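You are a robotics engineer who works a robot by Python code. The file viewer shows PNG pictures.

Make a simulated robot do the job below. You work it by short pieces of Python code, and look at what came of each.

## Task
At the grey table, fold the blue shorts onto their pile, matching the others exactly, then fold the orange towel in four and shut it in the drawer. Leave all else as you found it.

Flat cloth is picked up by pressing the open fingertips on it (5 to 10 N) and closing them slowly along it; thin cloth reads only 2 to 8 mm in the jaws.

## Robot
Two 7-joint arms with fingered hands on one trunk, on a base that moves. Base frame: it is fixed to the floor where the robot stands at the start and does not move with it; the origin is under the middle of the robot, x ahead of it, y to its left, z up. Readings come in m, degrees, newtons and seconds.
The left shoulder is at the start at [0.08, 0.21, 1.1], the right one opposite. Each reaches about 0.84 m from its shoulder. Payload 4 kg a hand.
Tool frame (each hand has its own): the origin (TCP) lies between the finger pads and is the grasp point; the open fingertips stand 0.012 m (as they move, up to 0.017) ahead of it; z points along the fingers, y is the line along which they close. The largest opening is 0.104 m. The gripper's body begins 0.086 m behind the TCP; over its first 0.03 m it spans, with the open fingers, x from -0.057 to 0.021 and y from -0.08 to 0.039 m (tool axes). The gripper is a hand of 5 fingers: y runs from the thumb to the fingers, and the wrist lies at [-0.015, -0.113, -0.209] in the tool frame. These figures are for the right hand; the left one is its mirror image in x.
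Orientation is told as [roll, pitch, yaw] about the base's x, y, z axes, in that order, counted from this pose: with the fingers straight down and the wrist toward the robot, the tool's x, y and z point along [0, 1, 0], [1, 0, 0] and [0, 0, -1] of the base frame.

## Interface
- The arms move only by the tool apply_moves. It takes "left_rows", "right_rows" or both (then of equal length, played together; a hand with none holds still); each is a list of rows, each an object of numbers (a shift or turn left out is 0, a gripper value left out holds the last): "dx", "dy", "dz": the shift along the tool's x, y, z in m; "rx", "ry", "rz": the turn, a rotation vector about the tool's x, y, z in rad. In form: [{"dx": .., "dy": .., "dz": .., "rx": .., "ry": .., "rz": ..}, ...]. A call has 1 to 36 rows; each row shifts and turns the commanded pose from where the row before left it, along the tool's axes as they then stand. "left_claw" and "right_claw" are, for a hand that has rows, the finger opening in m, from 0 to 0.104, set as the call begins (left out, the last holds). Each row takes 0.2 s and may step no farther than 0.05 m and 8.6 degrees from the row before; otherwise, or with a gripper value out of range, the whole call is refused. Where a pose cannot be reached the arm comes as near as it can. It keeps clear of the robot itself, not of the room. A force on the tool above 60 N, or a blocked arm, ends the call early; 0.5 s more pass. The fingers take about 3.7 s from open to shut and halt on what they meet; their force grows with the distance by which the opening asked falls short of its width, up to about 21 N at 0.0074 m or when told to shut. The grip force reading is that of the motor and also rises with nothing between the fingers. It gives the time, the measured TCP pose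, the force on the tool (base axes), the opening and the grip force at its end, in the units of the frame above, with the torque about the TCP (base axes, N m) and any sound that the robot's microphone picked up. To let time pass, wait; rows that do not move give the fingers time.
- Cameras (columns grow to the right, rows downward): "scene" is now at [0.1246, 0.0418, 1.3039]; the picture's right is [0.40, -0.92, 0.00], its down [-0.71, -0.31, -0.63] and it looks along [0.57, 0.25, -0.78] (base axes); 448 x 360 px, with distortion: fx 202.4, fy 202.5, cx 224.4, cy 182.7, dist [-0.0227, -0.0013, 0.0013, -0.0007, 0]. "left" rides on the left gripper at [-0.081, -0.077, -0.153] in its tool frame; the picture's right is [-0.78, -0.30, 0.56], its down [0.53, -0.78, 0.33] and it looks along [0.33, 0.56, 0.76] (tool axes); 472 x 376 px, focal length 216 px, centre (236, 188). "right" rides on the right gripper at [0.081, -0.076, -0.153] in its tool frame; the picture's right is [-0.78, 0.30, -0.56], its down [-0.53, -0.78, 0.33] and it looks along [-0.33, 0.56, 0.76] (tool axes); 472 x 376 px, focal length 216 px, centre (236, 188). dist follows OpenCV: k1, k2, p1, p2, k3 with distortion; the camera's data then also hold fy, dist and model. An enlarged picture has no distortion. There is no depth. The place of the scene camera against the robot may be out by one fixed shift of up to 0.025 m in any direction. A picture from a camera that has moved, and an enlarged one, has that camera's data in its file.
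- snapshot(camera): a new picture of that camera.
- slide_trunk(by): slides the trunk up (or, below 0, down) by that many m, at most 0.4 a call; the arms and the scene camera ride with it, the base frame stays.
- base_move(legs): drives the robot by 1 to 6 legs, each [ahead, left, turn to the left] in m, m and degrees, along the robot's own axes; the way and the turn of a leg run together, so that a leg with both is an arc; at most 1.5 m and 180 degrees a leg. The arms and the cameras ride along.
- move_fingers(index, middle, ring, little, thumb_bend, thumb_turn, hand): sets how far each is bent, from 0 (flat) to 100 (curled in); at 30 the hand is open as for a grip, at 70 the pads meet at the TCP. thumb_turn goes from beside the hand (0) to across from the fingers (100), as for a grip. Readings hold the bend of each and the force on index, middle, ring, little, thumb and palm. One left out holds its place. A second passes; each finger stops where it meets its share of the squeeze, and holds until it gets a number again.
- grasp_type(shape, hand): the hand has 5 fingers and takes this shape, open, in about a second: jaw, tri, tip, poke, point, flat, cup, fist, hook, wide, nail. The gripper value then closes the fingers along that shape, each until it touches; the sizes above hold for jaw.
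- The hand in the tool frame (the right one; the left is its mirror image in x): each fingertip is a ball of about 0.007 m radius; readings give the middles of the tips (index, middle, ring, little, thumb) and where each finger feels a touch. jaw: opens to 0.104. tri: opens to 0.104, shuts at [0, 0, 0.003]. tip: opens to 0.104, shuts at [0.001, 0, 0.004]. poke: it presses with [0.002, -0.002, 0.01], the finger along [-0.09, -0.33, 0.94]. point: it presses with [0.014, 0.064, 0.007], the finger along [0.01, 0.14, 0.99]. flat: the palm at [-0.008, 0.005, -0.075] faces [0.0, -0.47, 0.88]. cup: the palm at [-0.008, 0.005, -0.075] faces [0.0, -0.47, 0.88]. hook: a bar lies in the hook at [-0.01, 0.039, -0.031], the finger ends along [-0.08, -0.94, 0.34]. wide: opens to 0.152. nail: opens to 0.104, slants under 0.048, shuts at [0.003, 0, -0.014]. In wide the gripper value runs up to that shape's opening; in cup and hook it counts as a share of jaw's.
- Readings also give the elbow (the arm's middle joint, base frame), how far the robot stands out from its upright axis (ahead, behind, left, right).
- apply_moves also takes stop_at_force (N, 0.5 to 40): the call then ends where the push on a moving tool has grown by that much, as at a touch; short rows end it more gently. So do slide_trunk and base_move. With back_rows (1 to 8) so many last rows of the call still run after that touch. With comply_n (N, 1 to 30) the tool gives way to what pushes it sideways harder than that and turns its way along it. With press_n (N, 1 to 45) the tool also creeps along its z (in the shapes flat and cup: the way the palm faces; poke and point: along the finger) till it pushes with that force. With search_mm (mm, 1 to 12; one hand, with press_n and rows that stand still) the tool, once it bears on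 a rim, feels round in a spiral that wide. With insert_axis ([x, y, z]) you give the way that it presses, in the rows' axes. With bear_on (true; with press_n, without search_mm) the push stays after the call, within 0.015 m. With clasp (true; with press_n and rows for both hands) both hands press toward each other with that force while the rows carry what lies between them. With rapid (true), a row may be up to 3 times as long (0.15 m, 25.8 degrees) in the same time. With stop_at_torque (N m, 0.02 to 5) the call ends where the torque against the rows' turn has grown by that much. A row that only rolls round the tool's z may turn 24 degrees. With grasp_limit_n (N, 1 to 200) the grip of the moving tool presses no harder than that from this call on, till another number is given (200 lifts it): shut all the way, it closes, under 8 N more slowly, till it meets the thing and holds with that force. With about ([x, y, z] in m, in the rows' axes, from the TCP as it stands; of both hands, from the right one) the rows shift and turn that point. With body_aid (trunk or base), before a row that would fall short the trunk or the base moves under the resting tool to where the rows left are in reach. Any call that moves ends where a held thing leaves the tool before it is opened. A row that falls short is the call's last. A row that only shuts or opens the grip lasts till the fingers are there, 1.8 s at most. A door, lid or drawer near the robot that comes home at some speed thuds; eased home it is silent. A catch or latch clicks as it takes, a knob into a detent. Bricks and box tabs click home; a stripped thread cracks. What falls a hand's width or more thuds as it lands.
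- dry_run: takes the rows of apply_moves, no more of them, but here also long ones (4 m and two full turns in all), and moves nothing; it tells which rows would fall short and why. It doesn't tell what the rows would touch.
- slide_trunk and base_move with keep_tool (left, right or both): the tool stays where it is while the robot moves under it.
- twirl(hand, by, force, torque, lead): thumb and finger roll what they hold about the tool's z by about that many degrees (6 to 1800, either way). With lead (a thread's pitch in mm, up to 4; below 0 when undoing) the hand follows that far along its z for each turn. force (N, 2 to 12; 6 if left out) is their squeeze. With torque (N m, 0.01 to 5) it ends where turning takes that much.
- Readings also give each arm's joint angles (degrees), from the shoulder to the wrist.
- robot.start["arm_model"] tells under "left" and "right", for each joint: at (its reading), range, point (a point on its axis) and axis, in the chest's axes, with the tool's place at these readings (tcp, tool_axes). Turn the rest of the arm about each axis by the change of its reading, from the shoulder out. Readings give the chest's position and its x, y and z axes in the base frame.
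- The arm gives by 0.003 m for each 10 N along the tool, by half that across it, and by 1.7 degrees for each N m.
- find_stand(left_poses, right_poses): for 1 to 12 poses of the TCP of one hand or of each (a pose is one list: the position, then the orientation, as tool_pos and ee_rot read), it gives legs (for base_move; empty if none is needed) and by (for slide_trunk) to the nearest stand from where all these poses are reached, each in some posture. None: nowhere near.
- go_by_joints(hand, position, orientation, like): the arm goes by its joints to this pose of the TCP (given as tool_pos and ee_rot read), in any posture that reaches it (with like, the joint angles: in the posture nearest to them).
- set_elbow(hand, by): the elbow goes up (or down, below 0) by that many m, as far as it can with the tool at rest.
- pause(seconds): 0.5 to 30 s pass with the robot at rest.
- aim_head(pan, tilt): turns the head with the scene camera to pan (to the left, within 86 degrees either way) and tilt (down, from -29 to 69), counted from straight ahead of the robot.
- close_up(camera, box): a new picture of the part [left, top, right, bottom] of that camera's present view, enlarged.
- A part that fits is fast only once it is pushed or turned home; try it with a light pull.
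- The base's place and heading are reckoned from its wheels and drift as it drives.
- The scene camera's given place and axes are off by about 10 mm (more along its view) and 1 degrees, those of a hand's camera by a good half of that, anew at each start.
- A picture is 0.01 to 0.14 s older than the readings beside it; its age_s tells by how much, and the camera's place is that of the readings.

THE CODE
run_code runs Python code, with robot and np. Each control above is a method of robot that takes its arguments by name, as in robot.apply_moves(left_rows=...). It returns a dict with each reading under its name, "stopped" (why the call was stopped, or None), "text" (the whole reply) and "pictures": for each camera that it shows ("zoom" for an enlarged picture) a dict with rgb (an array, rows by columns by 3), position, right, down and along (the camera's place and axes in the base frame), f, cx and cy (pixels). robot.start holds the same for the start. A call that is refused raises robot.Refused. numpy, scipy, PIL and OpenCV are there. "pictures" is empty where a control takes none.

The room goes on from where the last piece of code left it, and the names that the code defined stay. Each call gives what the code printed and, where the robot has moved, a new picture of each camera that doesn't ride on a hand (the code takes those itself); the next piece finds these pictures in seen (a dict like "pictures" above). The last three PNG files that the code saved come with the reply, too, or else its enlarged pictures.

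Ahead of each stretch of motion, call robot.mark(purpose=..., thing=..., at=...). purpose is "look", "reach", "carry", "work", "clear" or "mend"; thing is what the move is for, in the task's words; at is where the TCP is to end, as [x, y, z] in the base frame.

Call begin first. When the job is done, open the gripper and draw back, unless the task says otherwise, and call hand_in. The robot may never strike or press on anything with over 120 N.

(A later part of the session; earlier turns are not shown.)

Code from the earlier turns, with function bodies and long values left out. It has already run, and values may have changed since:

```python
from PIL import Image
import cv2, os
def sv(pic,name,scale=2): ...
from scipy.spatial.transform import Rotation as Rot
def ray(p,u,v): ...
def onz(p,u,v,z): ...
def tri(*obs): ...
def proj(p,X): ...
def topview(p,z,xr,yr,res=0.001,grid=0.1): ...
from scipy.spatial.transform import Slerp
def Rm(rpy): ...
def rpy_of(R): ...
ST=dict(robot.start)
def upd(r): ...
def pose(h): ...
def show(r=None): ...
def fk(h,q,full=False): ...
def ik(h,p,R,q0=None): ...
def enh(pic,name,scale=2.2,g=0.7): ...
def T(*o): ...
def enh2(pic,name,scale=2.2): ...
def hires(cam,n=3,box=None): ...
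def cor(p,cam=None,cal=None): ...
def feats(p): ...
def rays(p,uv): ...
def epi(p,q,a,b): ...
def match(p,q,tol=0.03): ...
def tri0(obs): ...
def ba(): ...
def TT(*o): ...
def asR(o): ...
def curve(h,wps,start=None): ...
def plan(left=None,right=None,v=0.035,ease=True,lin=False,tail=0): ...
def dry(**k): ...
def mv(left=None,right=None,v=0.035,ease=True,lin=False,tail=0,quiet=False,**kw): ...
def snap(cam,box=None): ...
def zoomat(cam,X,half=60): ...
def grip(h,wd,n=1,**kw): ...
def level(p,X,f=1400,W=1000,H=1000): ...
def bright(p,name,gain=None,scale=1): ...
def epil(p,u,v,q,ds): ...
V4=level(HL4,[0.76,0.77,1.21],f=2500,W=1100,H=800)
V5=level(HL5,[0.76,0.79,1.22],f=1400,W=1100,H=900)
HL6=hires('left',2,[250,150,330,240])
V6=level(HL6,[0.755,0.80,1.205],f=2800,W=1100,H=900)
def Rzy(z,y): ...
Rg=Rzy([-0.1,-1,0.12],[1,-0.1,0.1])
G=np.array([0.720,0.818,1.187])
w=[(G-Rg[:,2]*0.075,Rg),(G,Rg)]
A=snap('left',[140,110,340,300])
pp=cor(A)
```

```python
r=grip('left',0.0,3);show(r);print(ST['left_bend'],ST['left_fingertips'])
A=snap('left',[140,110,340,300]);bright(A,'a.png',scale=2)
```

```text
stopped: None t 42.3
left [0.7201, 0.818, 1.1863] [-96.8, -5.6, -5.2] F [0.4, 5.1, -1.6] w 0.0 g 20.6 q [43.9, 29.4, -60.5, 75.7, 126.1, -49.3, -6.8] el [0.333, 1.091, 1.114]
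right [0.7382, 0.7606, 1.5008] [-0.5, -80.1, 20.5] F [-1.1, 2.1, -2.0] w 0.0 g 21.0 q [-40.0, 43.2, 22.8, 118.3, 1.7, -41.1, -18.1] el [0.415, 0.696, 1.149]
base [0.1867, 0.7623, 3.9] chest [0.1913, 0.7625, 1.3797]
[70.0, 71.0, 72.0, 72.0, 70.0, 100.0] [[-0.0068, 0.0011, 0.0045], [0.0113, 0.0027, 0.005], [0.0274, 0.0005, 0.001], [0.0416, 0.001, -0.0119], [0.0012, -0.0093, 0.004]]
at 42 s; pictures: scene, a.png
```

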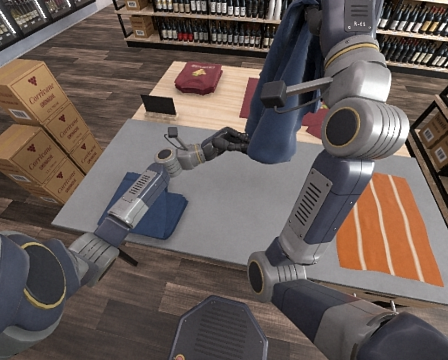

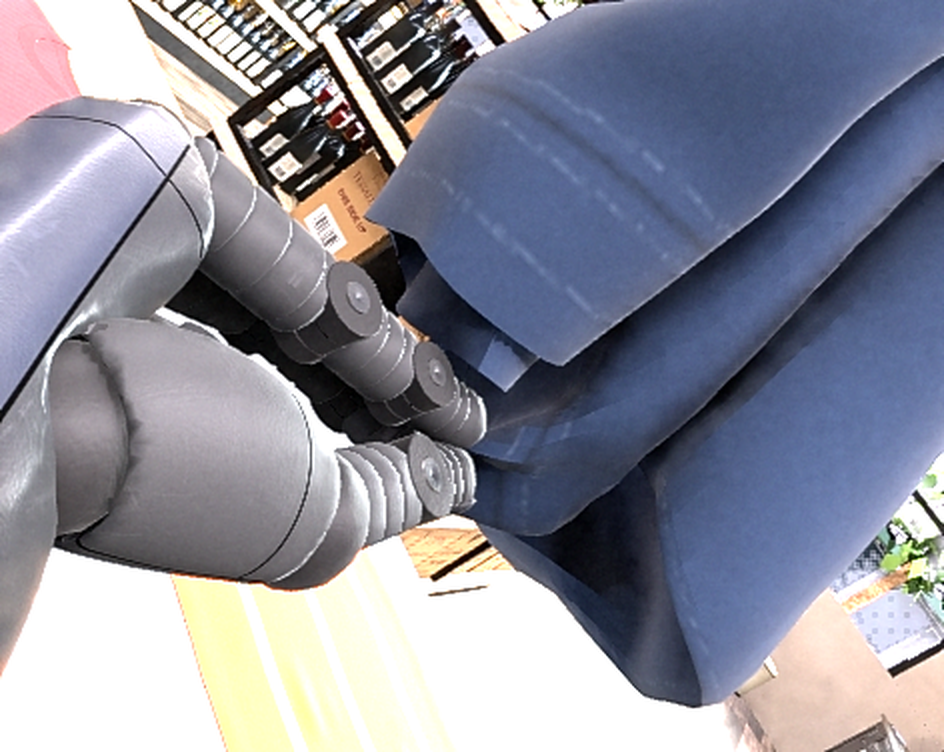

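```python
Rl=Rm([0,-55,-25]);Rl0=pose('left')[1]
Rmid=Slerp([0,1],Rot.from_matrix([Rl0,Rl]))(0.5).as_matrix()
wl=[([0.73,0.925,1.29],Rmid),([0.75,0.89,1.42],Rl)]
wr=[([0.74,0.66,1.39],[0,-70,20]),([0.73,0.66,1.24],[0,-60,20])]
r=dry(left=wl,right=wr)
robot.mark(purpose='work',thing='blue shorts',at=wl[-1][0])
mv(left=wl,right=wr,v=0.03,tail=2)
A=snap('scene',[150,20,370,220]);bright(A,'a.png',scale=2)
```

```text
17 every row is in reach
left fingertips at the last pose, as now bent (base frame): [[0.749, 0.881, 1.418], [0.757, 0.894, 1.419], [0.761, 0.914, 1.419], [0.758, 0.932, 1.427], [0.747, 0.891, 1.41]]
right fingertips at the last pose, as now bent (base frame): [[0.732, 0.667, 1.24], [0.739, 0.65, 1.239], [0.74, 0.634, 1.239], [0.753, 0.623, 1.28], [0.726, 0.658, 1.226]]
stopped: None t 47.4
left [0.7493, 0.8898, 1.4196] [0.0, -55.4, -25.0] F [-0.1, 2.2, -3.6] w 0.0 g 20.7 q [47.0, 68.0, -56.2, 113.9, 38.3, -44.1, 31.4] el [0.413, 1.199, 1.257]
right [0.7302, 0.66, 1.2404] [0.3, -60.0, 19.7] F [-1.2, 3.5, 0.8] w 0.0 g 20.9 q [-23.2, -0.5, 25.3, 120.6, 40.2, -28.5, -33.9] el [0.259, 0.555, 1.079]
base [0.1867, 0.7623, 3.9] chest [0.1909, 0.7623, 1.3791]
at 48 s; pictures: scene, a.png
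```

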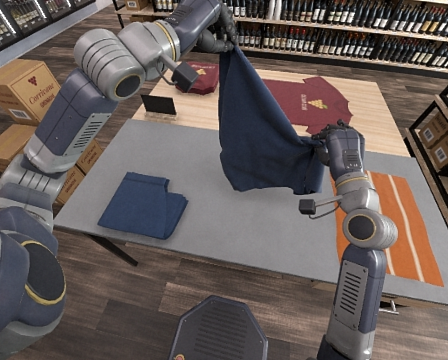

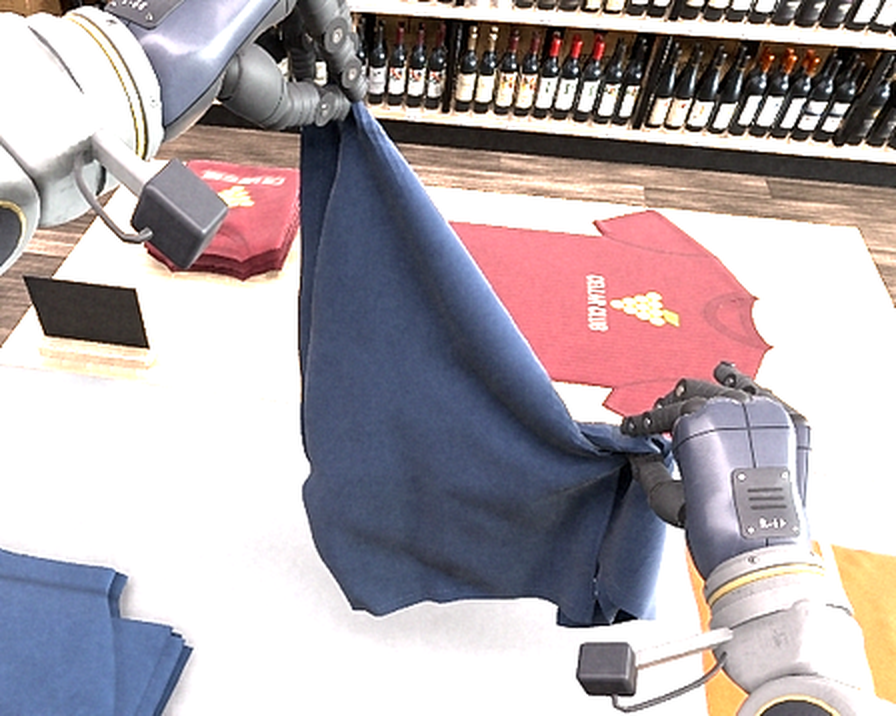

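```python
A=snap('right');bright(A,'a.png',scale=2)
robot.mark(purpose='clear',thing='blue shorts',at=[0.62,0.60,1.17])
r=grip('right',0.06,1)
wr=[([0.63,0.62,1.17],[0,-62,48])]
dry(right=wr)
mv(right=wr,v=0.03,tail=3,right_claw=0.08)
HR7=hires('right');bright(HR7,'b.png')
HS7=hires('scene',2,[170,20,300,220]);bright(HS7,'c.png')
```

```text
7 every row is in reach
right fingertips at the last pose, as now bent (base frame): [[0.639, 0.639, 1.2], [0.652, 0.627, 1.2], [0.661, 0.614, 1.202], [0.666, 0.596, 1.211], [0.619, 0.607, 1.134]]
stopped: None t 54.0
left [0.7495, 0.8895, 1.4193] [-0.1, -55.3, -25.0] F [0.4, 2.3, -3.2] w 0.0 g 21.1 q [47.0, 67.9, -56.2, 113.8, 38.3, -44.0, 31.3] el [0.413, 1.199, 1.256]
right [0.6297, 0.6187, 1.1702] [0.1, -61.9, 48.1] F [0.3, -0.1, 1.8] w 0.0811 g 0.0 q [-15.4, -9.7, 46.0, 109.2, 102.6, -71.6, -80.0] el [0.216, 0.55, 1.086]
base [0.1867, 0.7623, 3.9] chest [0.1906, 0.7619, 1.3794]
at 56 s; pictures: scene, a.png, b.png, c.png
```

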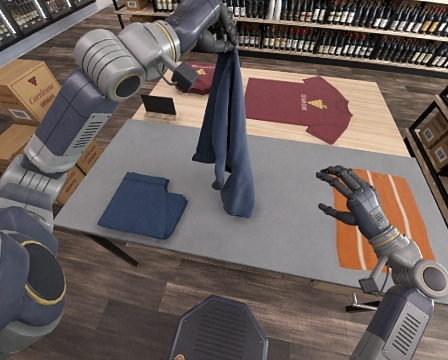

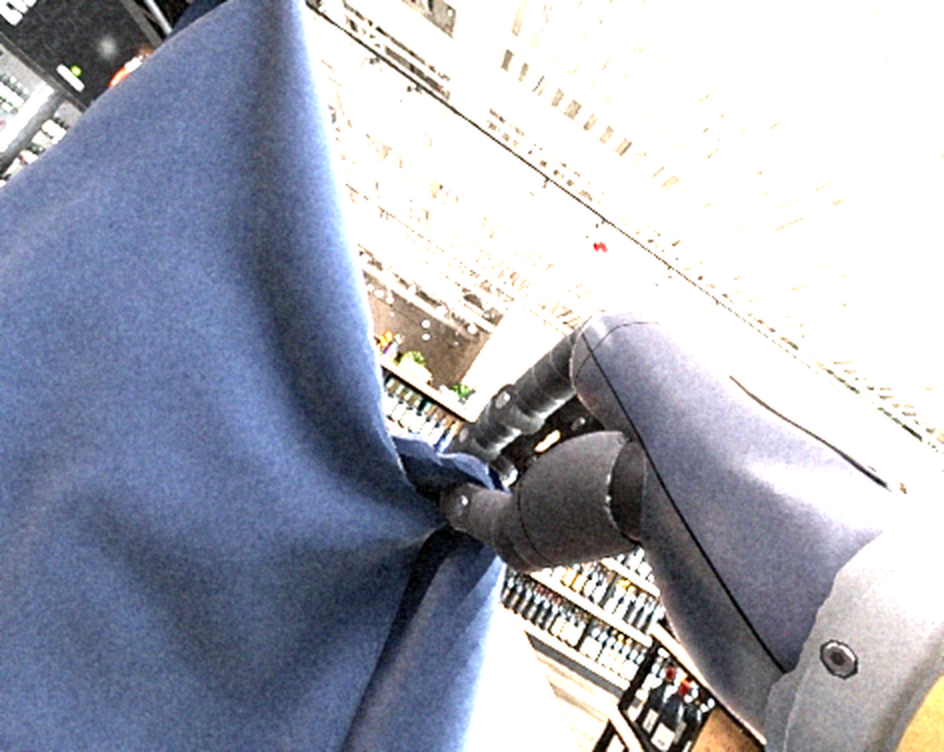

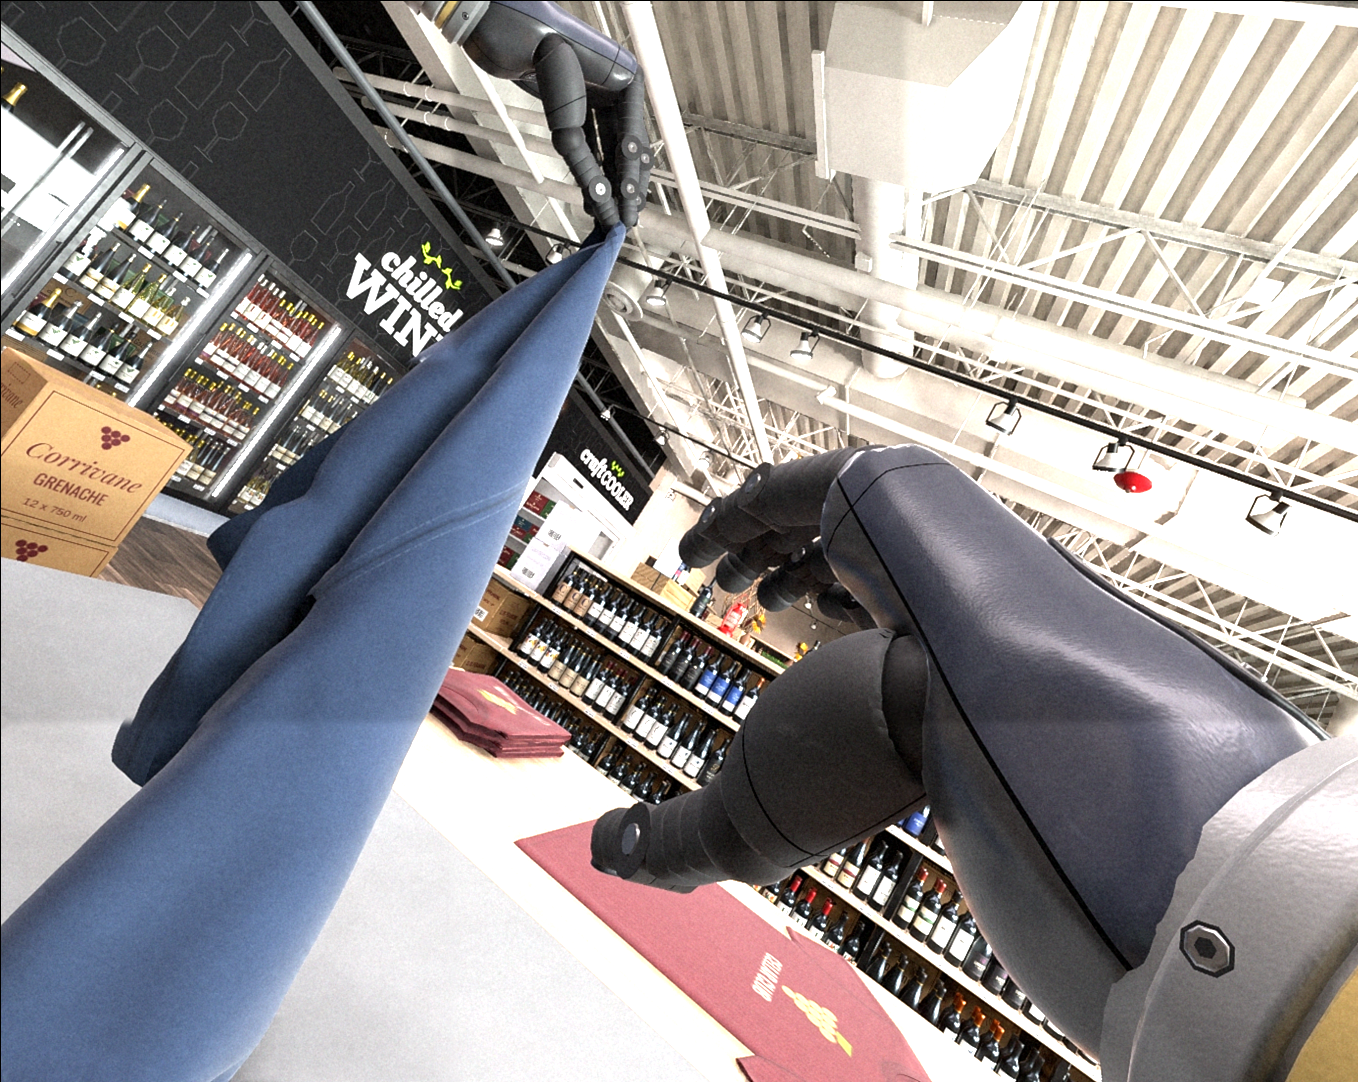

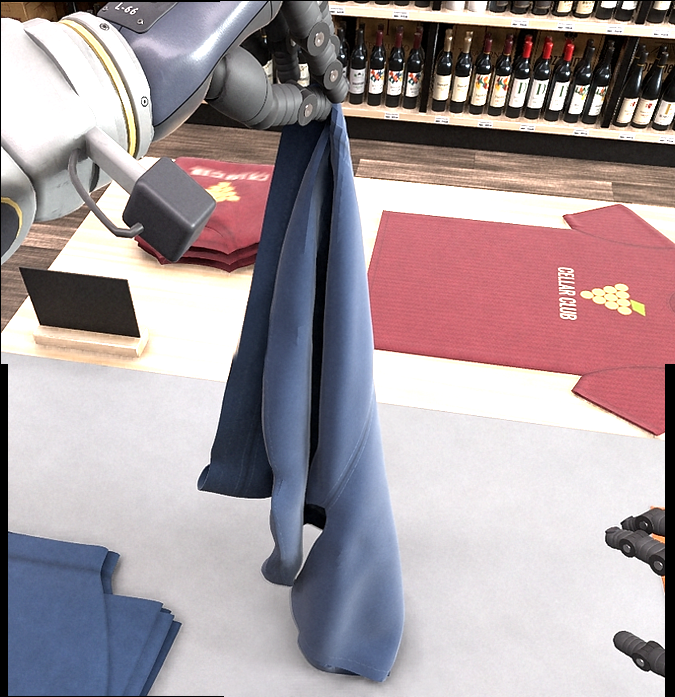

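```python
SA=snap('scene',[185,125,262,222]);bright(SA,'a.png',scale=2.4)
RA=snap('right',[30,130,170,280]);VA=level(RA,[0.77,0.91,1.08],f=2000,W=900,H=900);bright(VA,'b.png')
LA=snap('left');bright(LA,'c.png',scale=2)
```

```text
at 60 s; pictures: a.png, b.png, c.png
```

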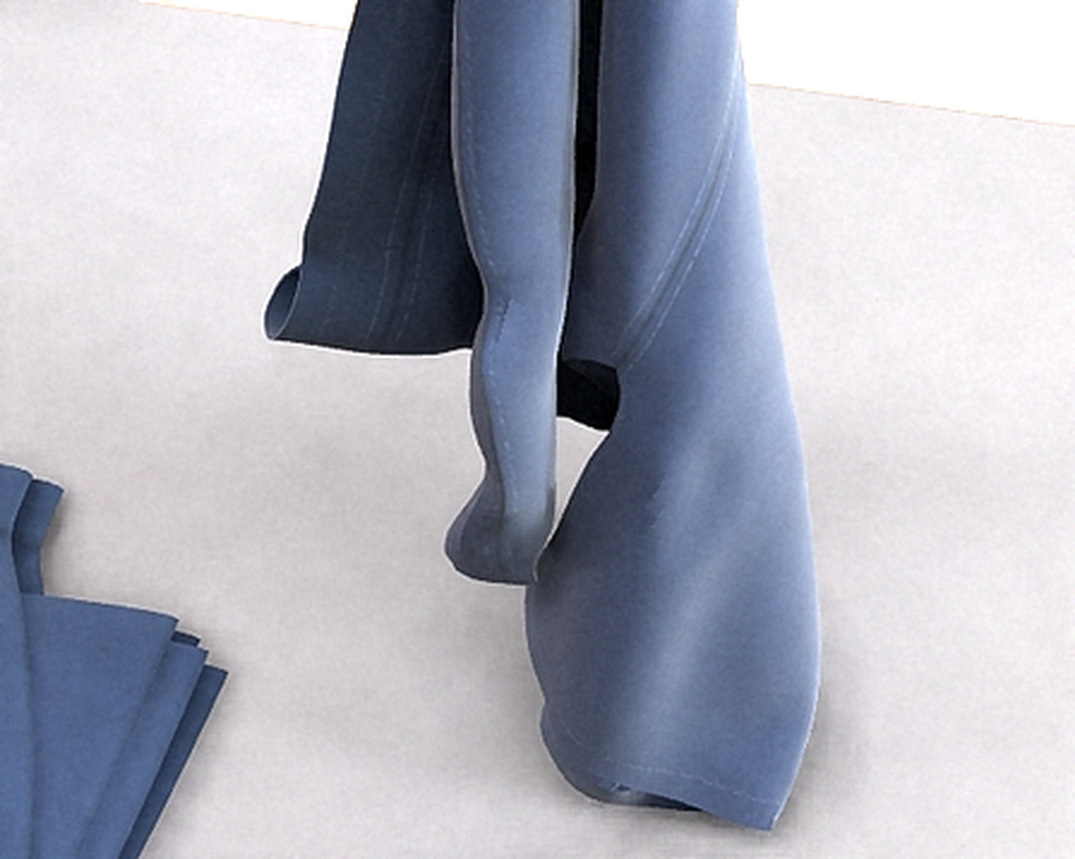

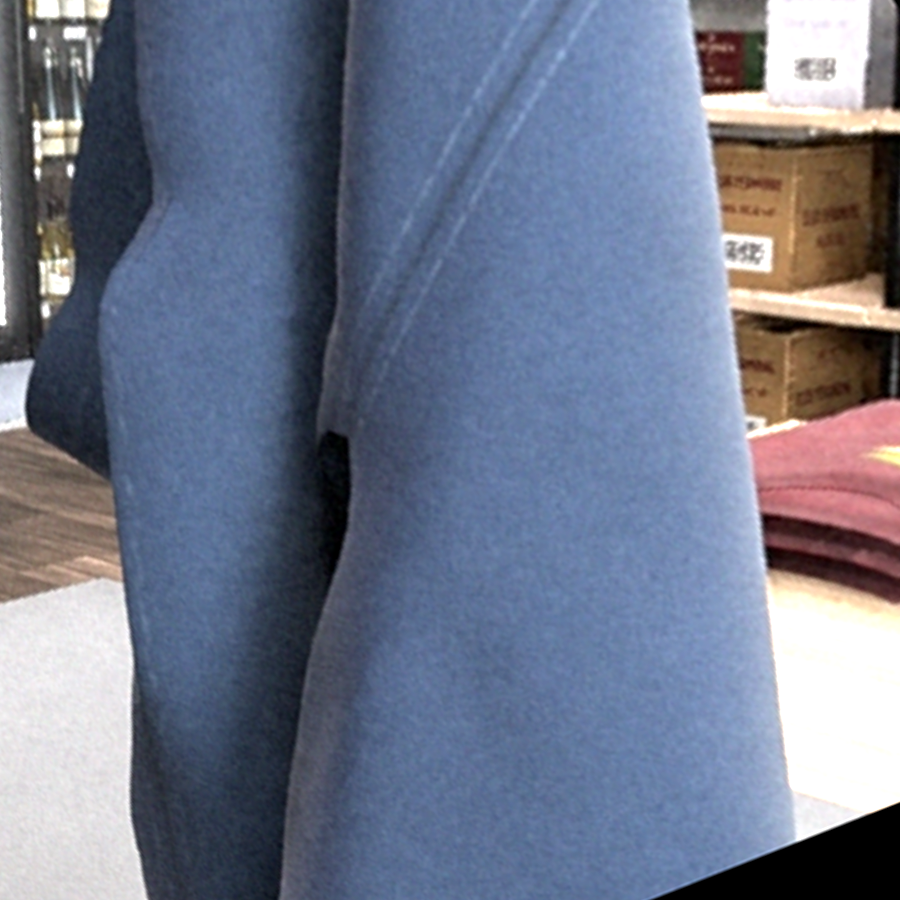

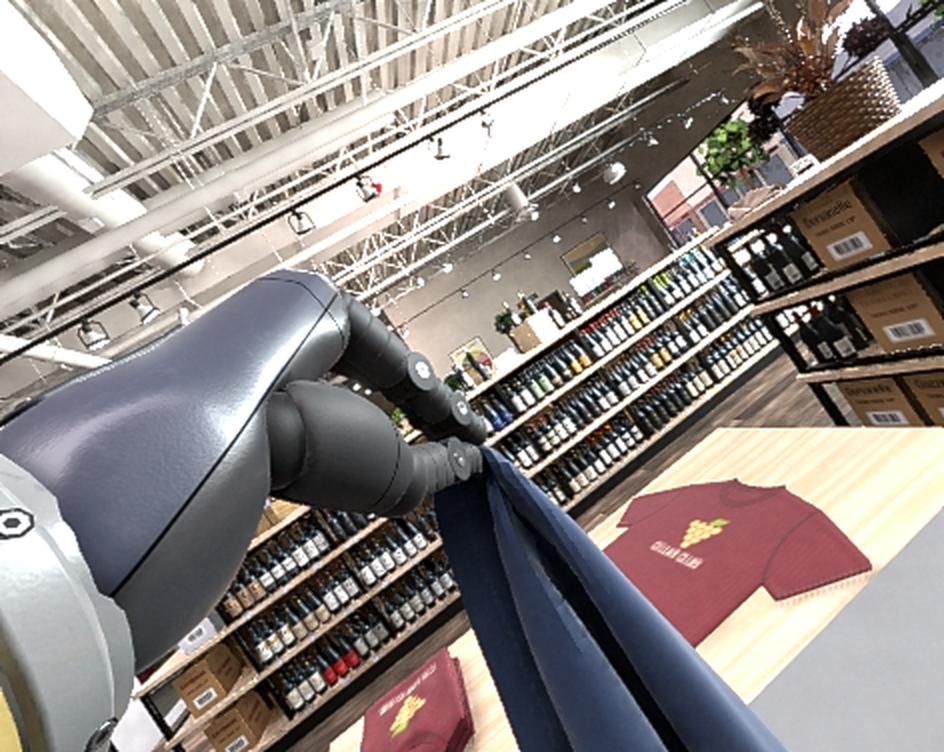

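```python
cS=cor(SA)
print('waist corner',tri((cS,268/2.4,335/2.4),(VA,30,425)))
print('crotch',tri((cS,617/2.4,372/2.4),(VA,348,435)))
print('leg kink',tri((cS,487/2.4,292/2.4),(VA,155,205)))
print('leg end',tri((cS,447/2.4,548/2.4),(cor(HR7),112,757)))
print('lowest on table?',[onz(cS,772/2.4,828/2.4,z) for z in (0.83,0.86,0.9)])
HS8=hires('scene',2,[195,10,260,110]);bright(HS8,'a.png',scale=1.3)
LB=snap('left',[200,200,330,330]);bright(LB,'b.png',scale=2)
```

```text
waist corner (array([0.7005, 0.9943, 1.0823]), [0.001, 0.001])
crotch (array([0.7029, 0.8651, 1.1003]), [0.0008, 0.0008])
leg kink (array([0.6846, 0.9053, 1.1464]), [0.0015, 0.0015])
leg end (array([0.7081, 0.9362, 0.9545]), [0.0021, 0.0021])
lowest on table? [array([0.6861, 0.7783, 0.83  ]), array([0.6711, 0.7781, 0.86  ]), array([0.6511, 0.7779, 0.9   ])]
at 60 s; pictures: a.png, b.png
```

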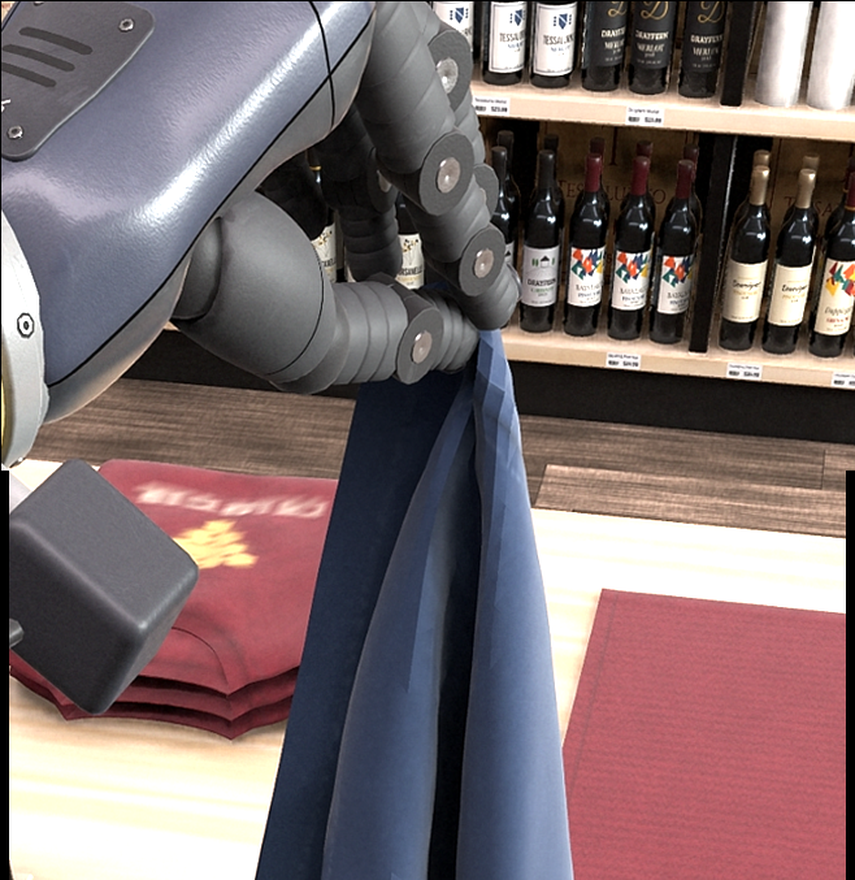

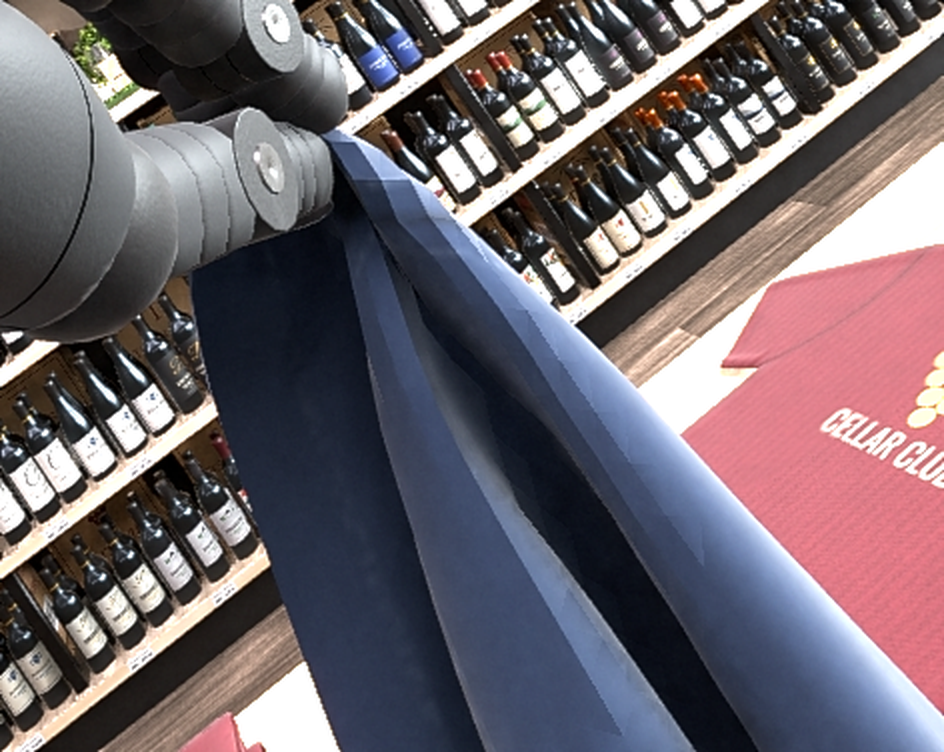

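```python
robot.mark(purpose='work',thing='blue shorts',at=[0.83,0.86,1.42])
r=upd(robot.base_move(legs=[[0.07,-0.03,0]]));show(r)
wl=[([0.79,0.74,1.45],[0,-52,-70]),([0.77,0.66,1.43],[0,-50,-98]),([0.73,0.82,1.20],[0,-45,-98]),([0.70,0.99,1.02],[0,-38,-95])]
wr=[([0.67,0.50,1.16],[0,-50,55]),([0.67,0.45,1.14],[0,-40,60]),([0.68,0.47,1.11],[0,-30,65]),([0.70,0.52,1.08],[0,-20,70])]
r=dry(left=wl,right=wr,v=0.03)
```

```text
stopped: None t 61.4
left [0.8258, 0.8628, 1.4189] [-0.1, -55.2, -25.1] F [-0.6, 1.8, -2.9] w 0.0 g 20.8 q [47.0, 68.0, -56.1, 113.9, 38.4, -44.1, 31.4] el [0.487, 1.174, 1.257]
right [0.7052, 0.5928, 1.1695] [0.4, -61.8, 47.8] F [0.2, 2.1, 0.5] w 0.0811 g 0.2 q [-15.4, -9.8, 46.0, 109.3, 102.7, -71.6, -79.9] el [0.289, 0.525, 1.086]
base [0.2611, 0.7353, 3.8] chest [0.2673, 0.7363, 1.3793]
33 every row is in reach
left fingertips at the last pose, as now bent (base frame): [[0.691, 0.989, 1.017], [0.705, 0.984, 1.018], [0.726, 0.988, 1.019], [0.741, 0.994, 1.03], [0.699, 0.996, 1.012]]
right fingertips at the last pose, as now bent (base frame): [[0.709, 0.566, 1.093], [0.725, 0.56, 1.093], [0.739, 0.553, 1.097], [0.752, 0.544, 1.111], [0.684, 0.479, 1.061]]
at 62 s; pictures: scene
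```

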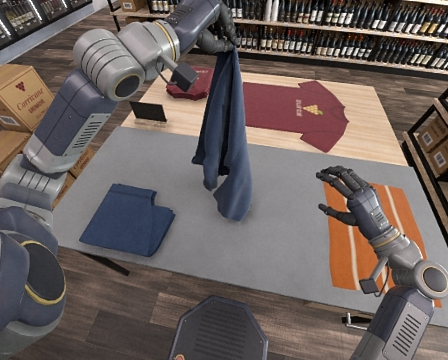

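```python
robot.mark(purpose='work',thing='blue shorts',at=wl[-1][0])
mv(left=wl,right=wr,v=0.03,tail=2)
HS9=hires('scene',2,[130,120,330,280]);bright(HS9,'a.png',scale=1.2)
A=snap('right');bright(A,'b.png',scale=2)
```

```text
stopped: None t 69.5
left [0.6992, 0.9907, 1.0201] [-0.2, -38.1, -94.9] F [0.7, 3.2, -1.8] w 0.0 g 21.2 q [48.8, 48.1, -58.2, 42.2, 110.1, -106.8, -109.3] el [0.444, 1.134, 1.171]
right [0.6988, 0.5212, 1.0811] [-0.1, -20.3, 70.0] F [-0.8, 1.2, 1.7] w 0.0811 g 0.1 q [55.5, 21.9, -24.7, 95.4, 71.1, -106.6, -70.6] el [0.407, 0.453, 1.094]
base [0.2608, 0.7355, 3.8] chest [0.2642, 0.7373, 1.3788]
at 70 s; pictures: scene, a.png, b.png
```

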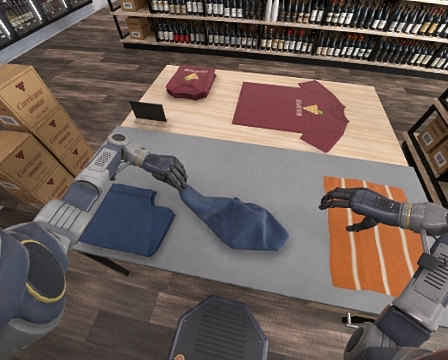

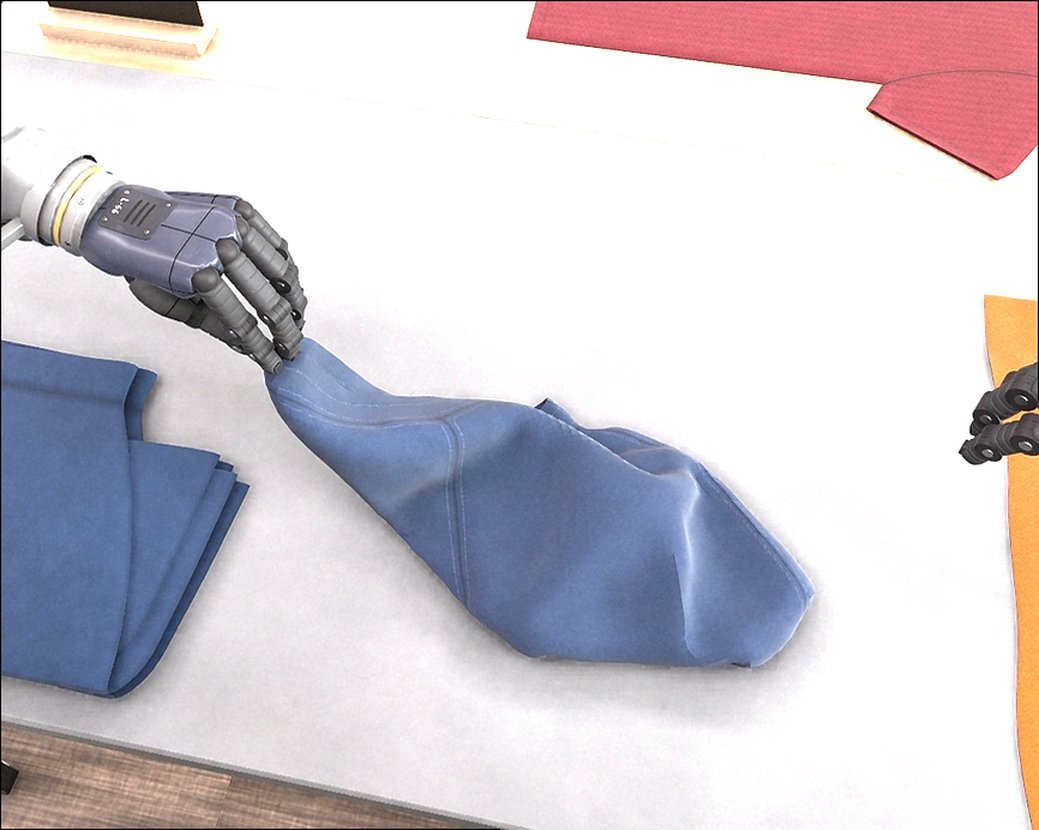

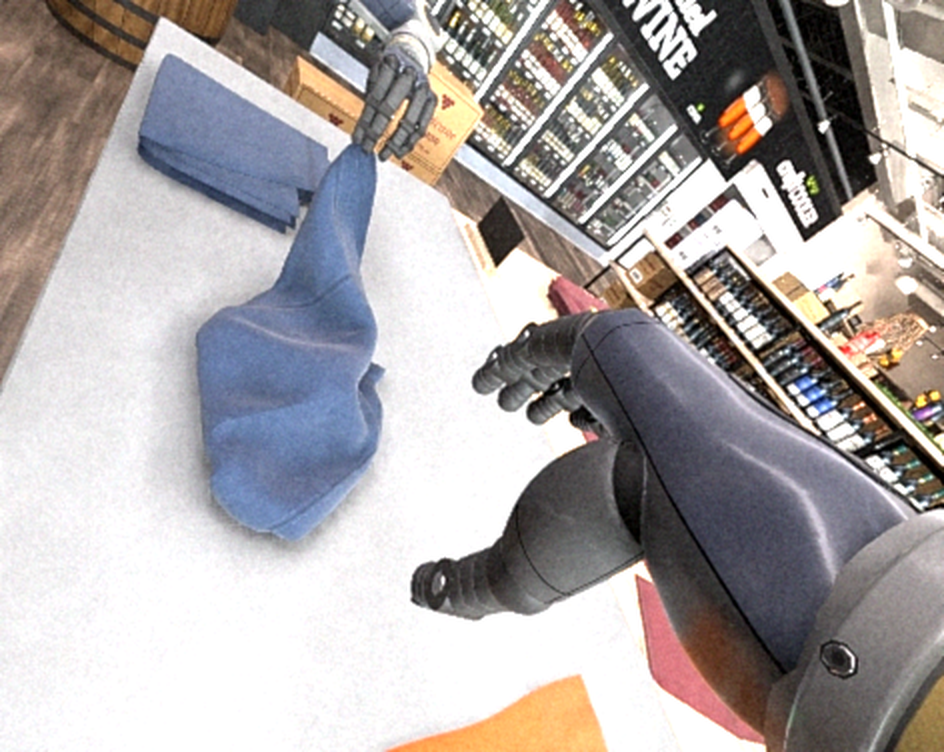

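```python
SA=snap('scene',[215,182,280,234]);bright(SA,'a.png',scale=2.4)
RA=snap('right',[140,150,220,240]);bright(RA,'b.png',scale=2.4)
LA=snap('left');bright(LA,'c.png',scale=2)
```

```text
at 70 s; pictures: a.png, b.png, c.png
```

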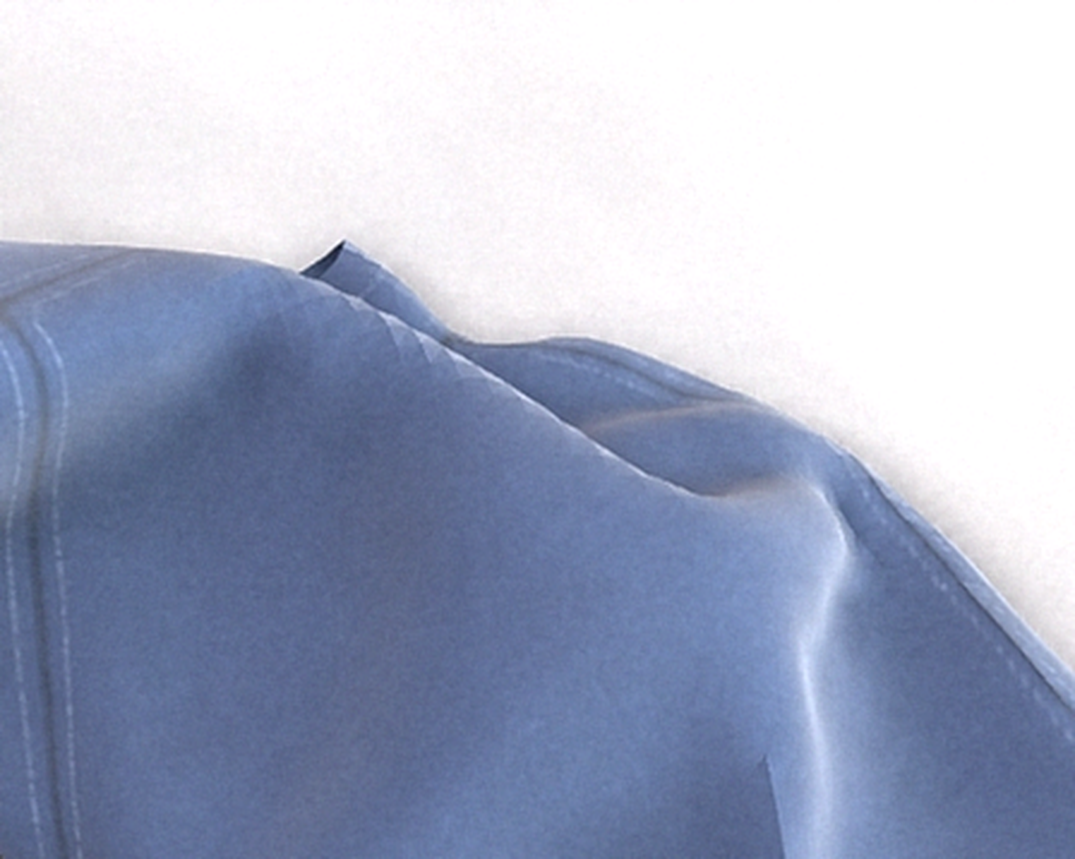

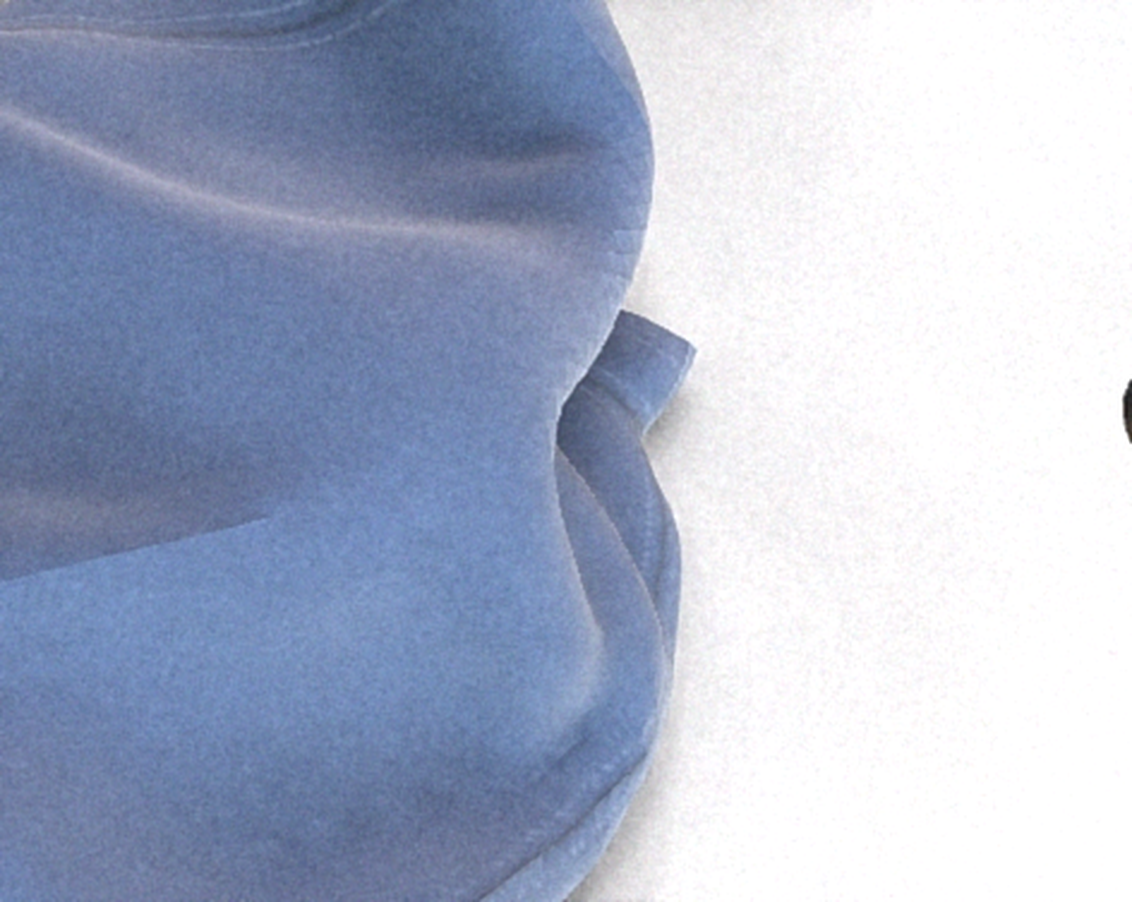

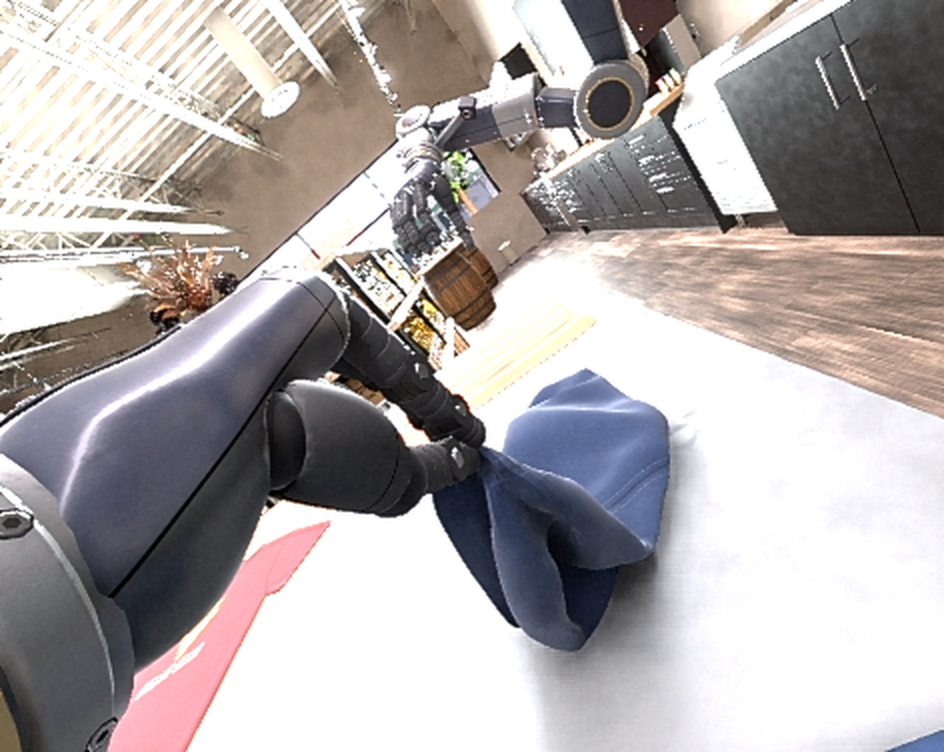

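```python
def T2(a,b,sa=2.4,sb=2.4,pa=None,pb=None): return tri((cor(pa or SA),a[0]/sa,a[1]/sa),(cor(pb or RA),b[0]/sb,b[1]/sb))
print('corner',T2((345,240),(697,348)))
print('band/seam',T2((450,338),(643,435)))
print('free edge',onz(cor(RA),622/2.4,310/2.4,0.85),onz(cor(RA),585/2.4,380/2.4,0.85))
print('bulge',T2((590,338),(680,545)))
print('ridge',T2((820,480),(590,720)),T2((400,320),(612,325)),T2((250,258),(650,160)))
print('crease end',T2((765,757),(270,519)))
```

```text
corner (array([0.8315, 0.8318, 0.8441]), [0.0023, 0.0023])
band/seam (array([0.8153, 0.7996, 0.8386]), [0.0015, 0.0015])
free edge [0.8026 0.8285 0.85  ] [0.7907 0.7998 0.85  ]
bulge (array([0.8233, 0.7658, 0.8404]), [0.0023, 0.0023])
ridge (array([0.7939, 0.7038, 0.8475]), [0.0043, 0.0043]) (array([0.7979, 0.8108, 0.8628]), [0.0056, 0.0056]) (array([0.7945, 0.8477, 0.8853]), [0.0027, 0.0027])
crease end (array([0.7049, 0.7053, 0.8836]), [0.0026, 0.0026])
at 70 s; pictures: none, as the robot has not moved
```

```python
wr=[([0.80,0.76,0.98],[0,-5,76]),([0.818,0.818,0.885],[0,0,76])]
r=dry(right=wr,v=0.035)
robot.mark(purpose='reach',thing='blue shorts',at=[0.818,0.818,0.843])
mv(right=wr,v=0.035,right_claw=0.06)
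print(ST['right_fingertips'])
def tips(h):
    p,R=pose(h);return p+np.array(ST[h+'_fingertips'])@R.T
def marks(p,pts,name,scale=2,cam=None,cols=None):
    a=p['rgb'].astype(np.float32);m=(a[...,2]-a[...,0]>8);g=170/np.percentile(a[...,2][m],90) if m.mean()>0.03 else 1
    im=cv2.resize(np.clip(a*g,0,255).astype(np.uint8),None,fx=scale,fy=scale,interpolation=cv2.INTER_CUBIC)
    for i,(u,v) in enumerate(proj(cor(p),pts)):
        c=(int((u+.5)*scale),int((v+.5)*scale));cv2.circle(im,c,4,(255,0,0),1);cv2.putText(im,str(i),(c[0]+5,c[1]-5),0,0.5,(255,0,0),1)
    Image.fromarray(im).save(name)
RB=snap('right',[130,130,330,330]);t=tips('right')[[0,1,4]];t[:,2]=0.838
marks(RB,np.vstack([t,[0.8315,0.8318,0.8441],[0.818,0.818,0.838]]),'a.png')
```

```text
14 every row is in reach
right fingertips at the last pose, as now bent (base frame): [[0.823, 0.864, 0.879], [0.839, 0.86, 0.879], [0.855, 0.856, 0.883], [0.87, 0.854, 0.898], [0.806, 0.77, 0.881]]
stopped: None t 73.1
left [0.6987, 0.9919, 1.0197] [-0.2, -38.1, -94.9] F [0.9, 3.3, -1.8] w 0.0 g 21.0 q [49.1, 47.9, -58.2, 42.6, 110.0, -106.8, -109.2] el [0.443, 1.1341, 1.17]
right [0.8173, 0.8179, 0.8835] [0.0, 0.4, 75.9] F [-1.9, -0.5, 0.4] w 0.0589 g 0.1 q [-3.8, 43.9, -38.7, 37.1, 58.8, -52.6, -60.0] el [0.552, 0.547, 1.152]
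base [0.2608, 0.7355, 3.8] chest [0.2651, 0.7385, 1.379]
[[0.006, 0.0367, 0.0037], [-0.0111, 0.0373, 0.0035], [-0.0271, 0.0382, -0.0004], [-0.0414, 0.0357, -0.0104], [0.0001, -0.038, 0.0036]]
at 73 s; pictures: scene, a.png
```

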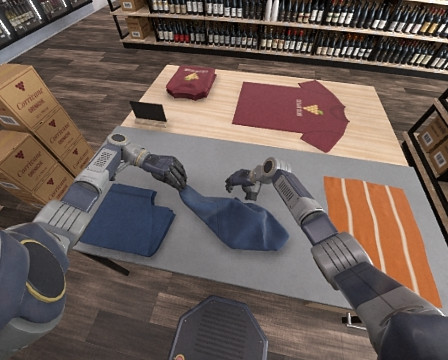

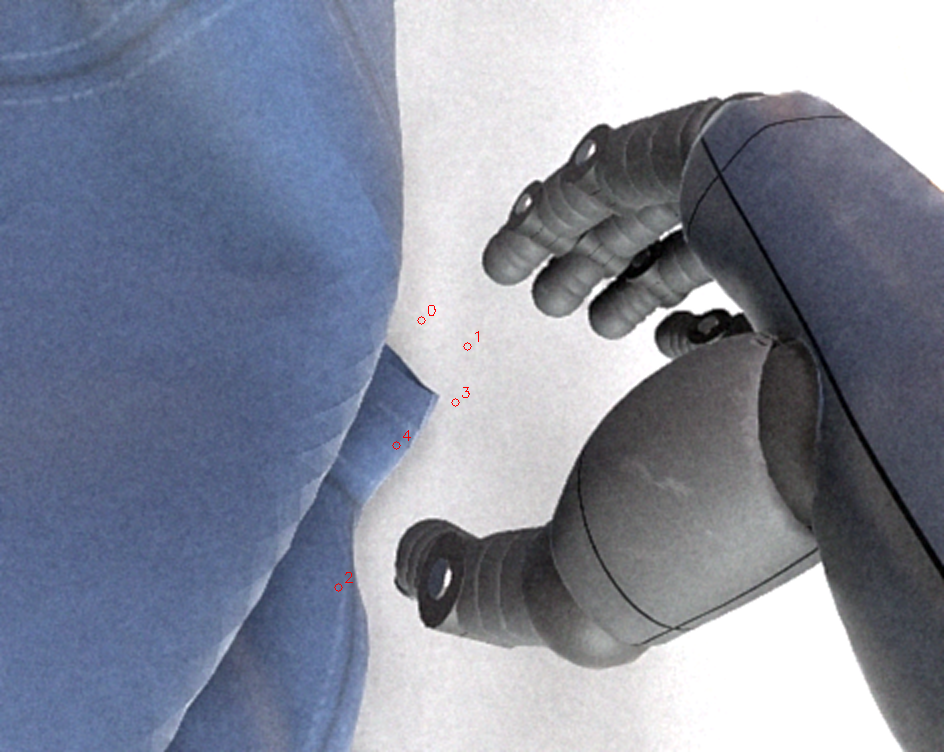

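```python
r=mv(right=[([0.812,0.820,0.846],[0,0,76])],v=0.015,stop_at_force=6)
r=upd(robot.apply_moves(right_rows=[{'dx':0.}]*6,press_n=5));print(r['text'][:300]);show(r);print(ST['right_finger forces'],tips('right'))
RB=snap('right',[130,130,330,330]);bright(RB,'a.png',scale=2)
```

```text
stopped: None t 75.2
left [0.6987, 0.992, 1.0197] [-0.2, -38.1, -94.9] F [0.9, 3.2, -1.9] w 0.0 g 21.1 q [49.1, 47.9, -58.2, 42.6, 110.0, -106.8, -109.2] el [0.443, 1.1341, 1.17]
right [0.8128, 0.8196, 0.8455] [0.0, 0.1, 76.3] F [-2.0, 0.2, 2.3] w 0.0589 g 0.0 q [-7.9, 44.4, -35.8, 27.0, 63.5, -47.4, -68.7] el [0.552, 0.562, 1.153]
base [0.2608, 0.7355, 3.8] chest [0.2651, 0.7385, 1.379]
t: 76.7
left_tool_pos: [0.6987, 0.9919, 1.0198]
left_ee_rot: [-0.1, -38.1, -94.9]
left_contact_force: [0.8, 3.2, -1.9]
left_mean force: [0.86, 3.25, -1.79]
left_ft_torque: [-0.46, 0.11, 0.07]
left_width: 0.0
left_finger_force: 20.7
left_shape: jaw
left_bend: [71.0, 70.0, 72.0, 72.0, 70.0, 100.0]
lef
stopped: None t 76.7
left [0.6987, 0.9919, 1.0198] [-0.1, -38.1, -94.9] F [0.8, 3.2, -1.9] w 0.0 g 20.7 q [49.1, 47.9, -58.2, 42.6, 110.0, -106.8, -109.2] el [0.443, 1.1341, 1.17]
right [0.8125, 0.819, 0.8413] [0.0, 0.1, 76.2] F [-1.3, -0.1, 2.1] w 0.0589 g 0.1 q [-8.4, 44.6, -35.4, 25.7, 64.1, -46.8, -69.8] el [0.552, 0.563, 1.154]
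base [0.2608, 0.7355, 3.8] chest [0.265, 0.7385, 1.379]
[0.1, 0.0, 0.0, 0.0, 0.1, 0.0] [[0.8154 0.8561 0.8375]
 [0.8322 0.8526 0.8377]
 [0.8479 0.8496 0.8416]
 [0.8612 0.8438 0.8516]
 [0.8033 0.7821 0.8378]]
at 77 s; pictures: scene, a.png
```

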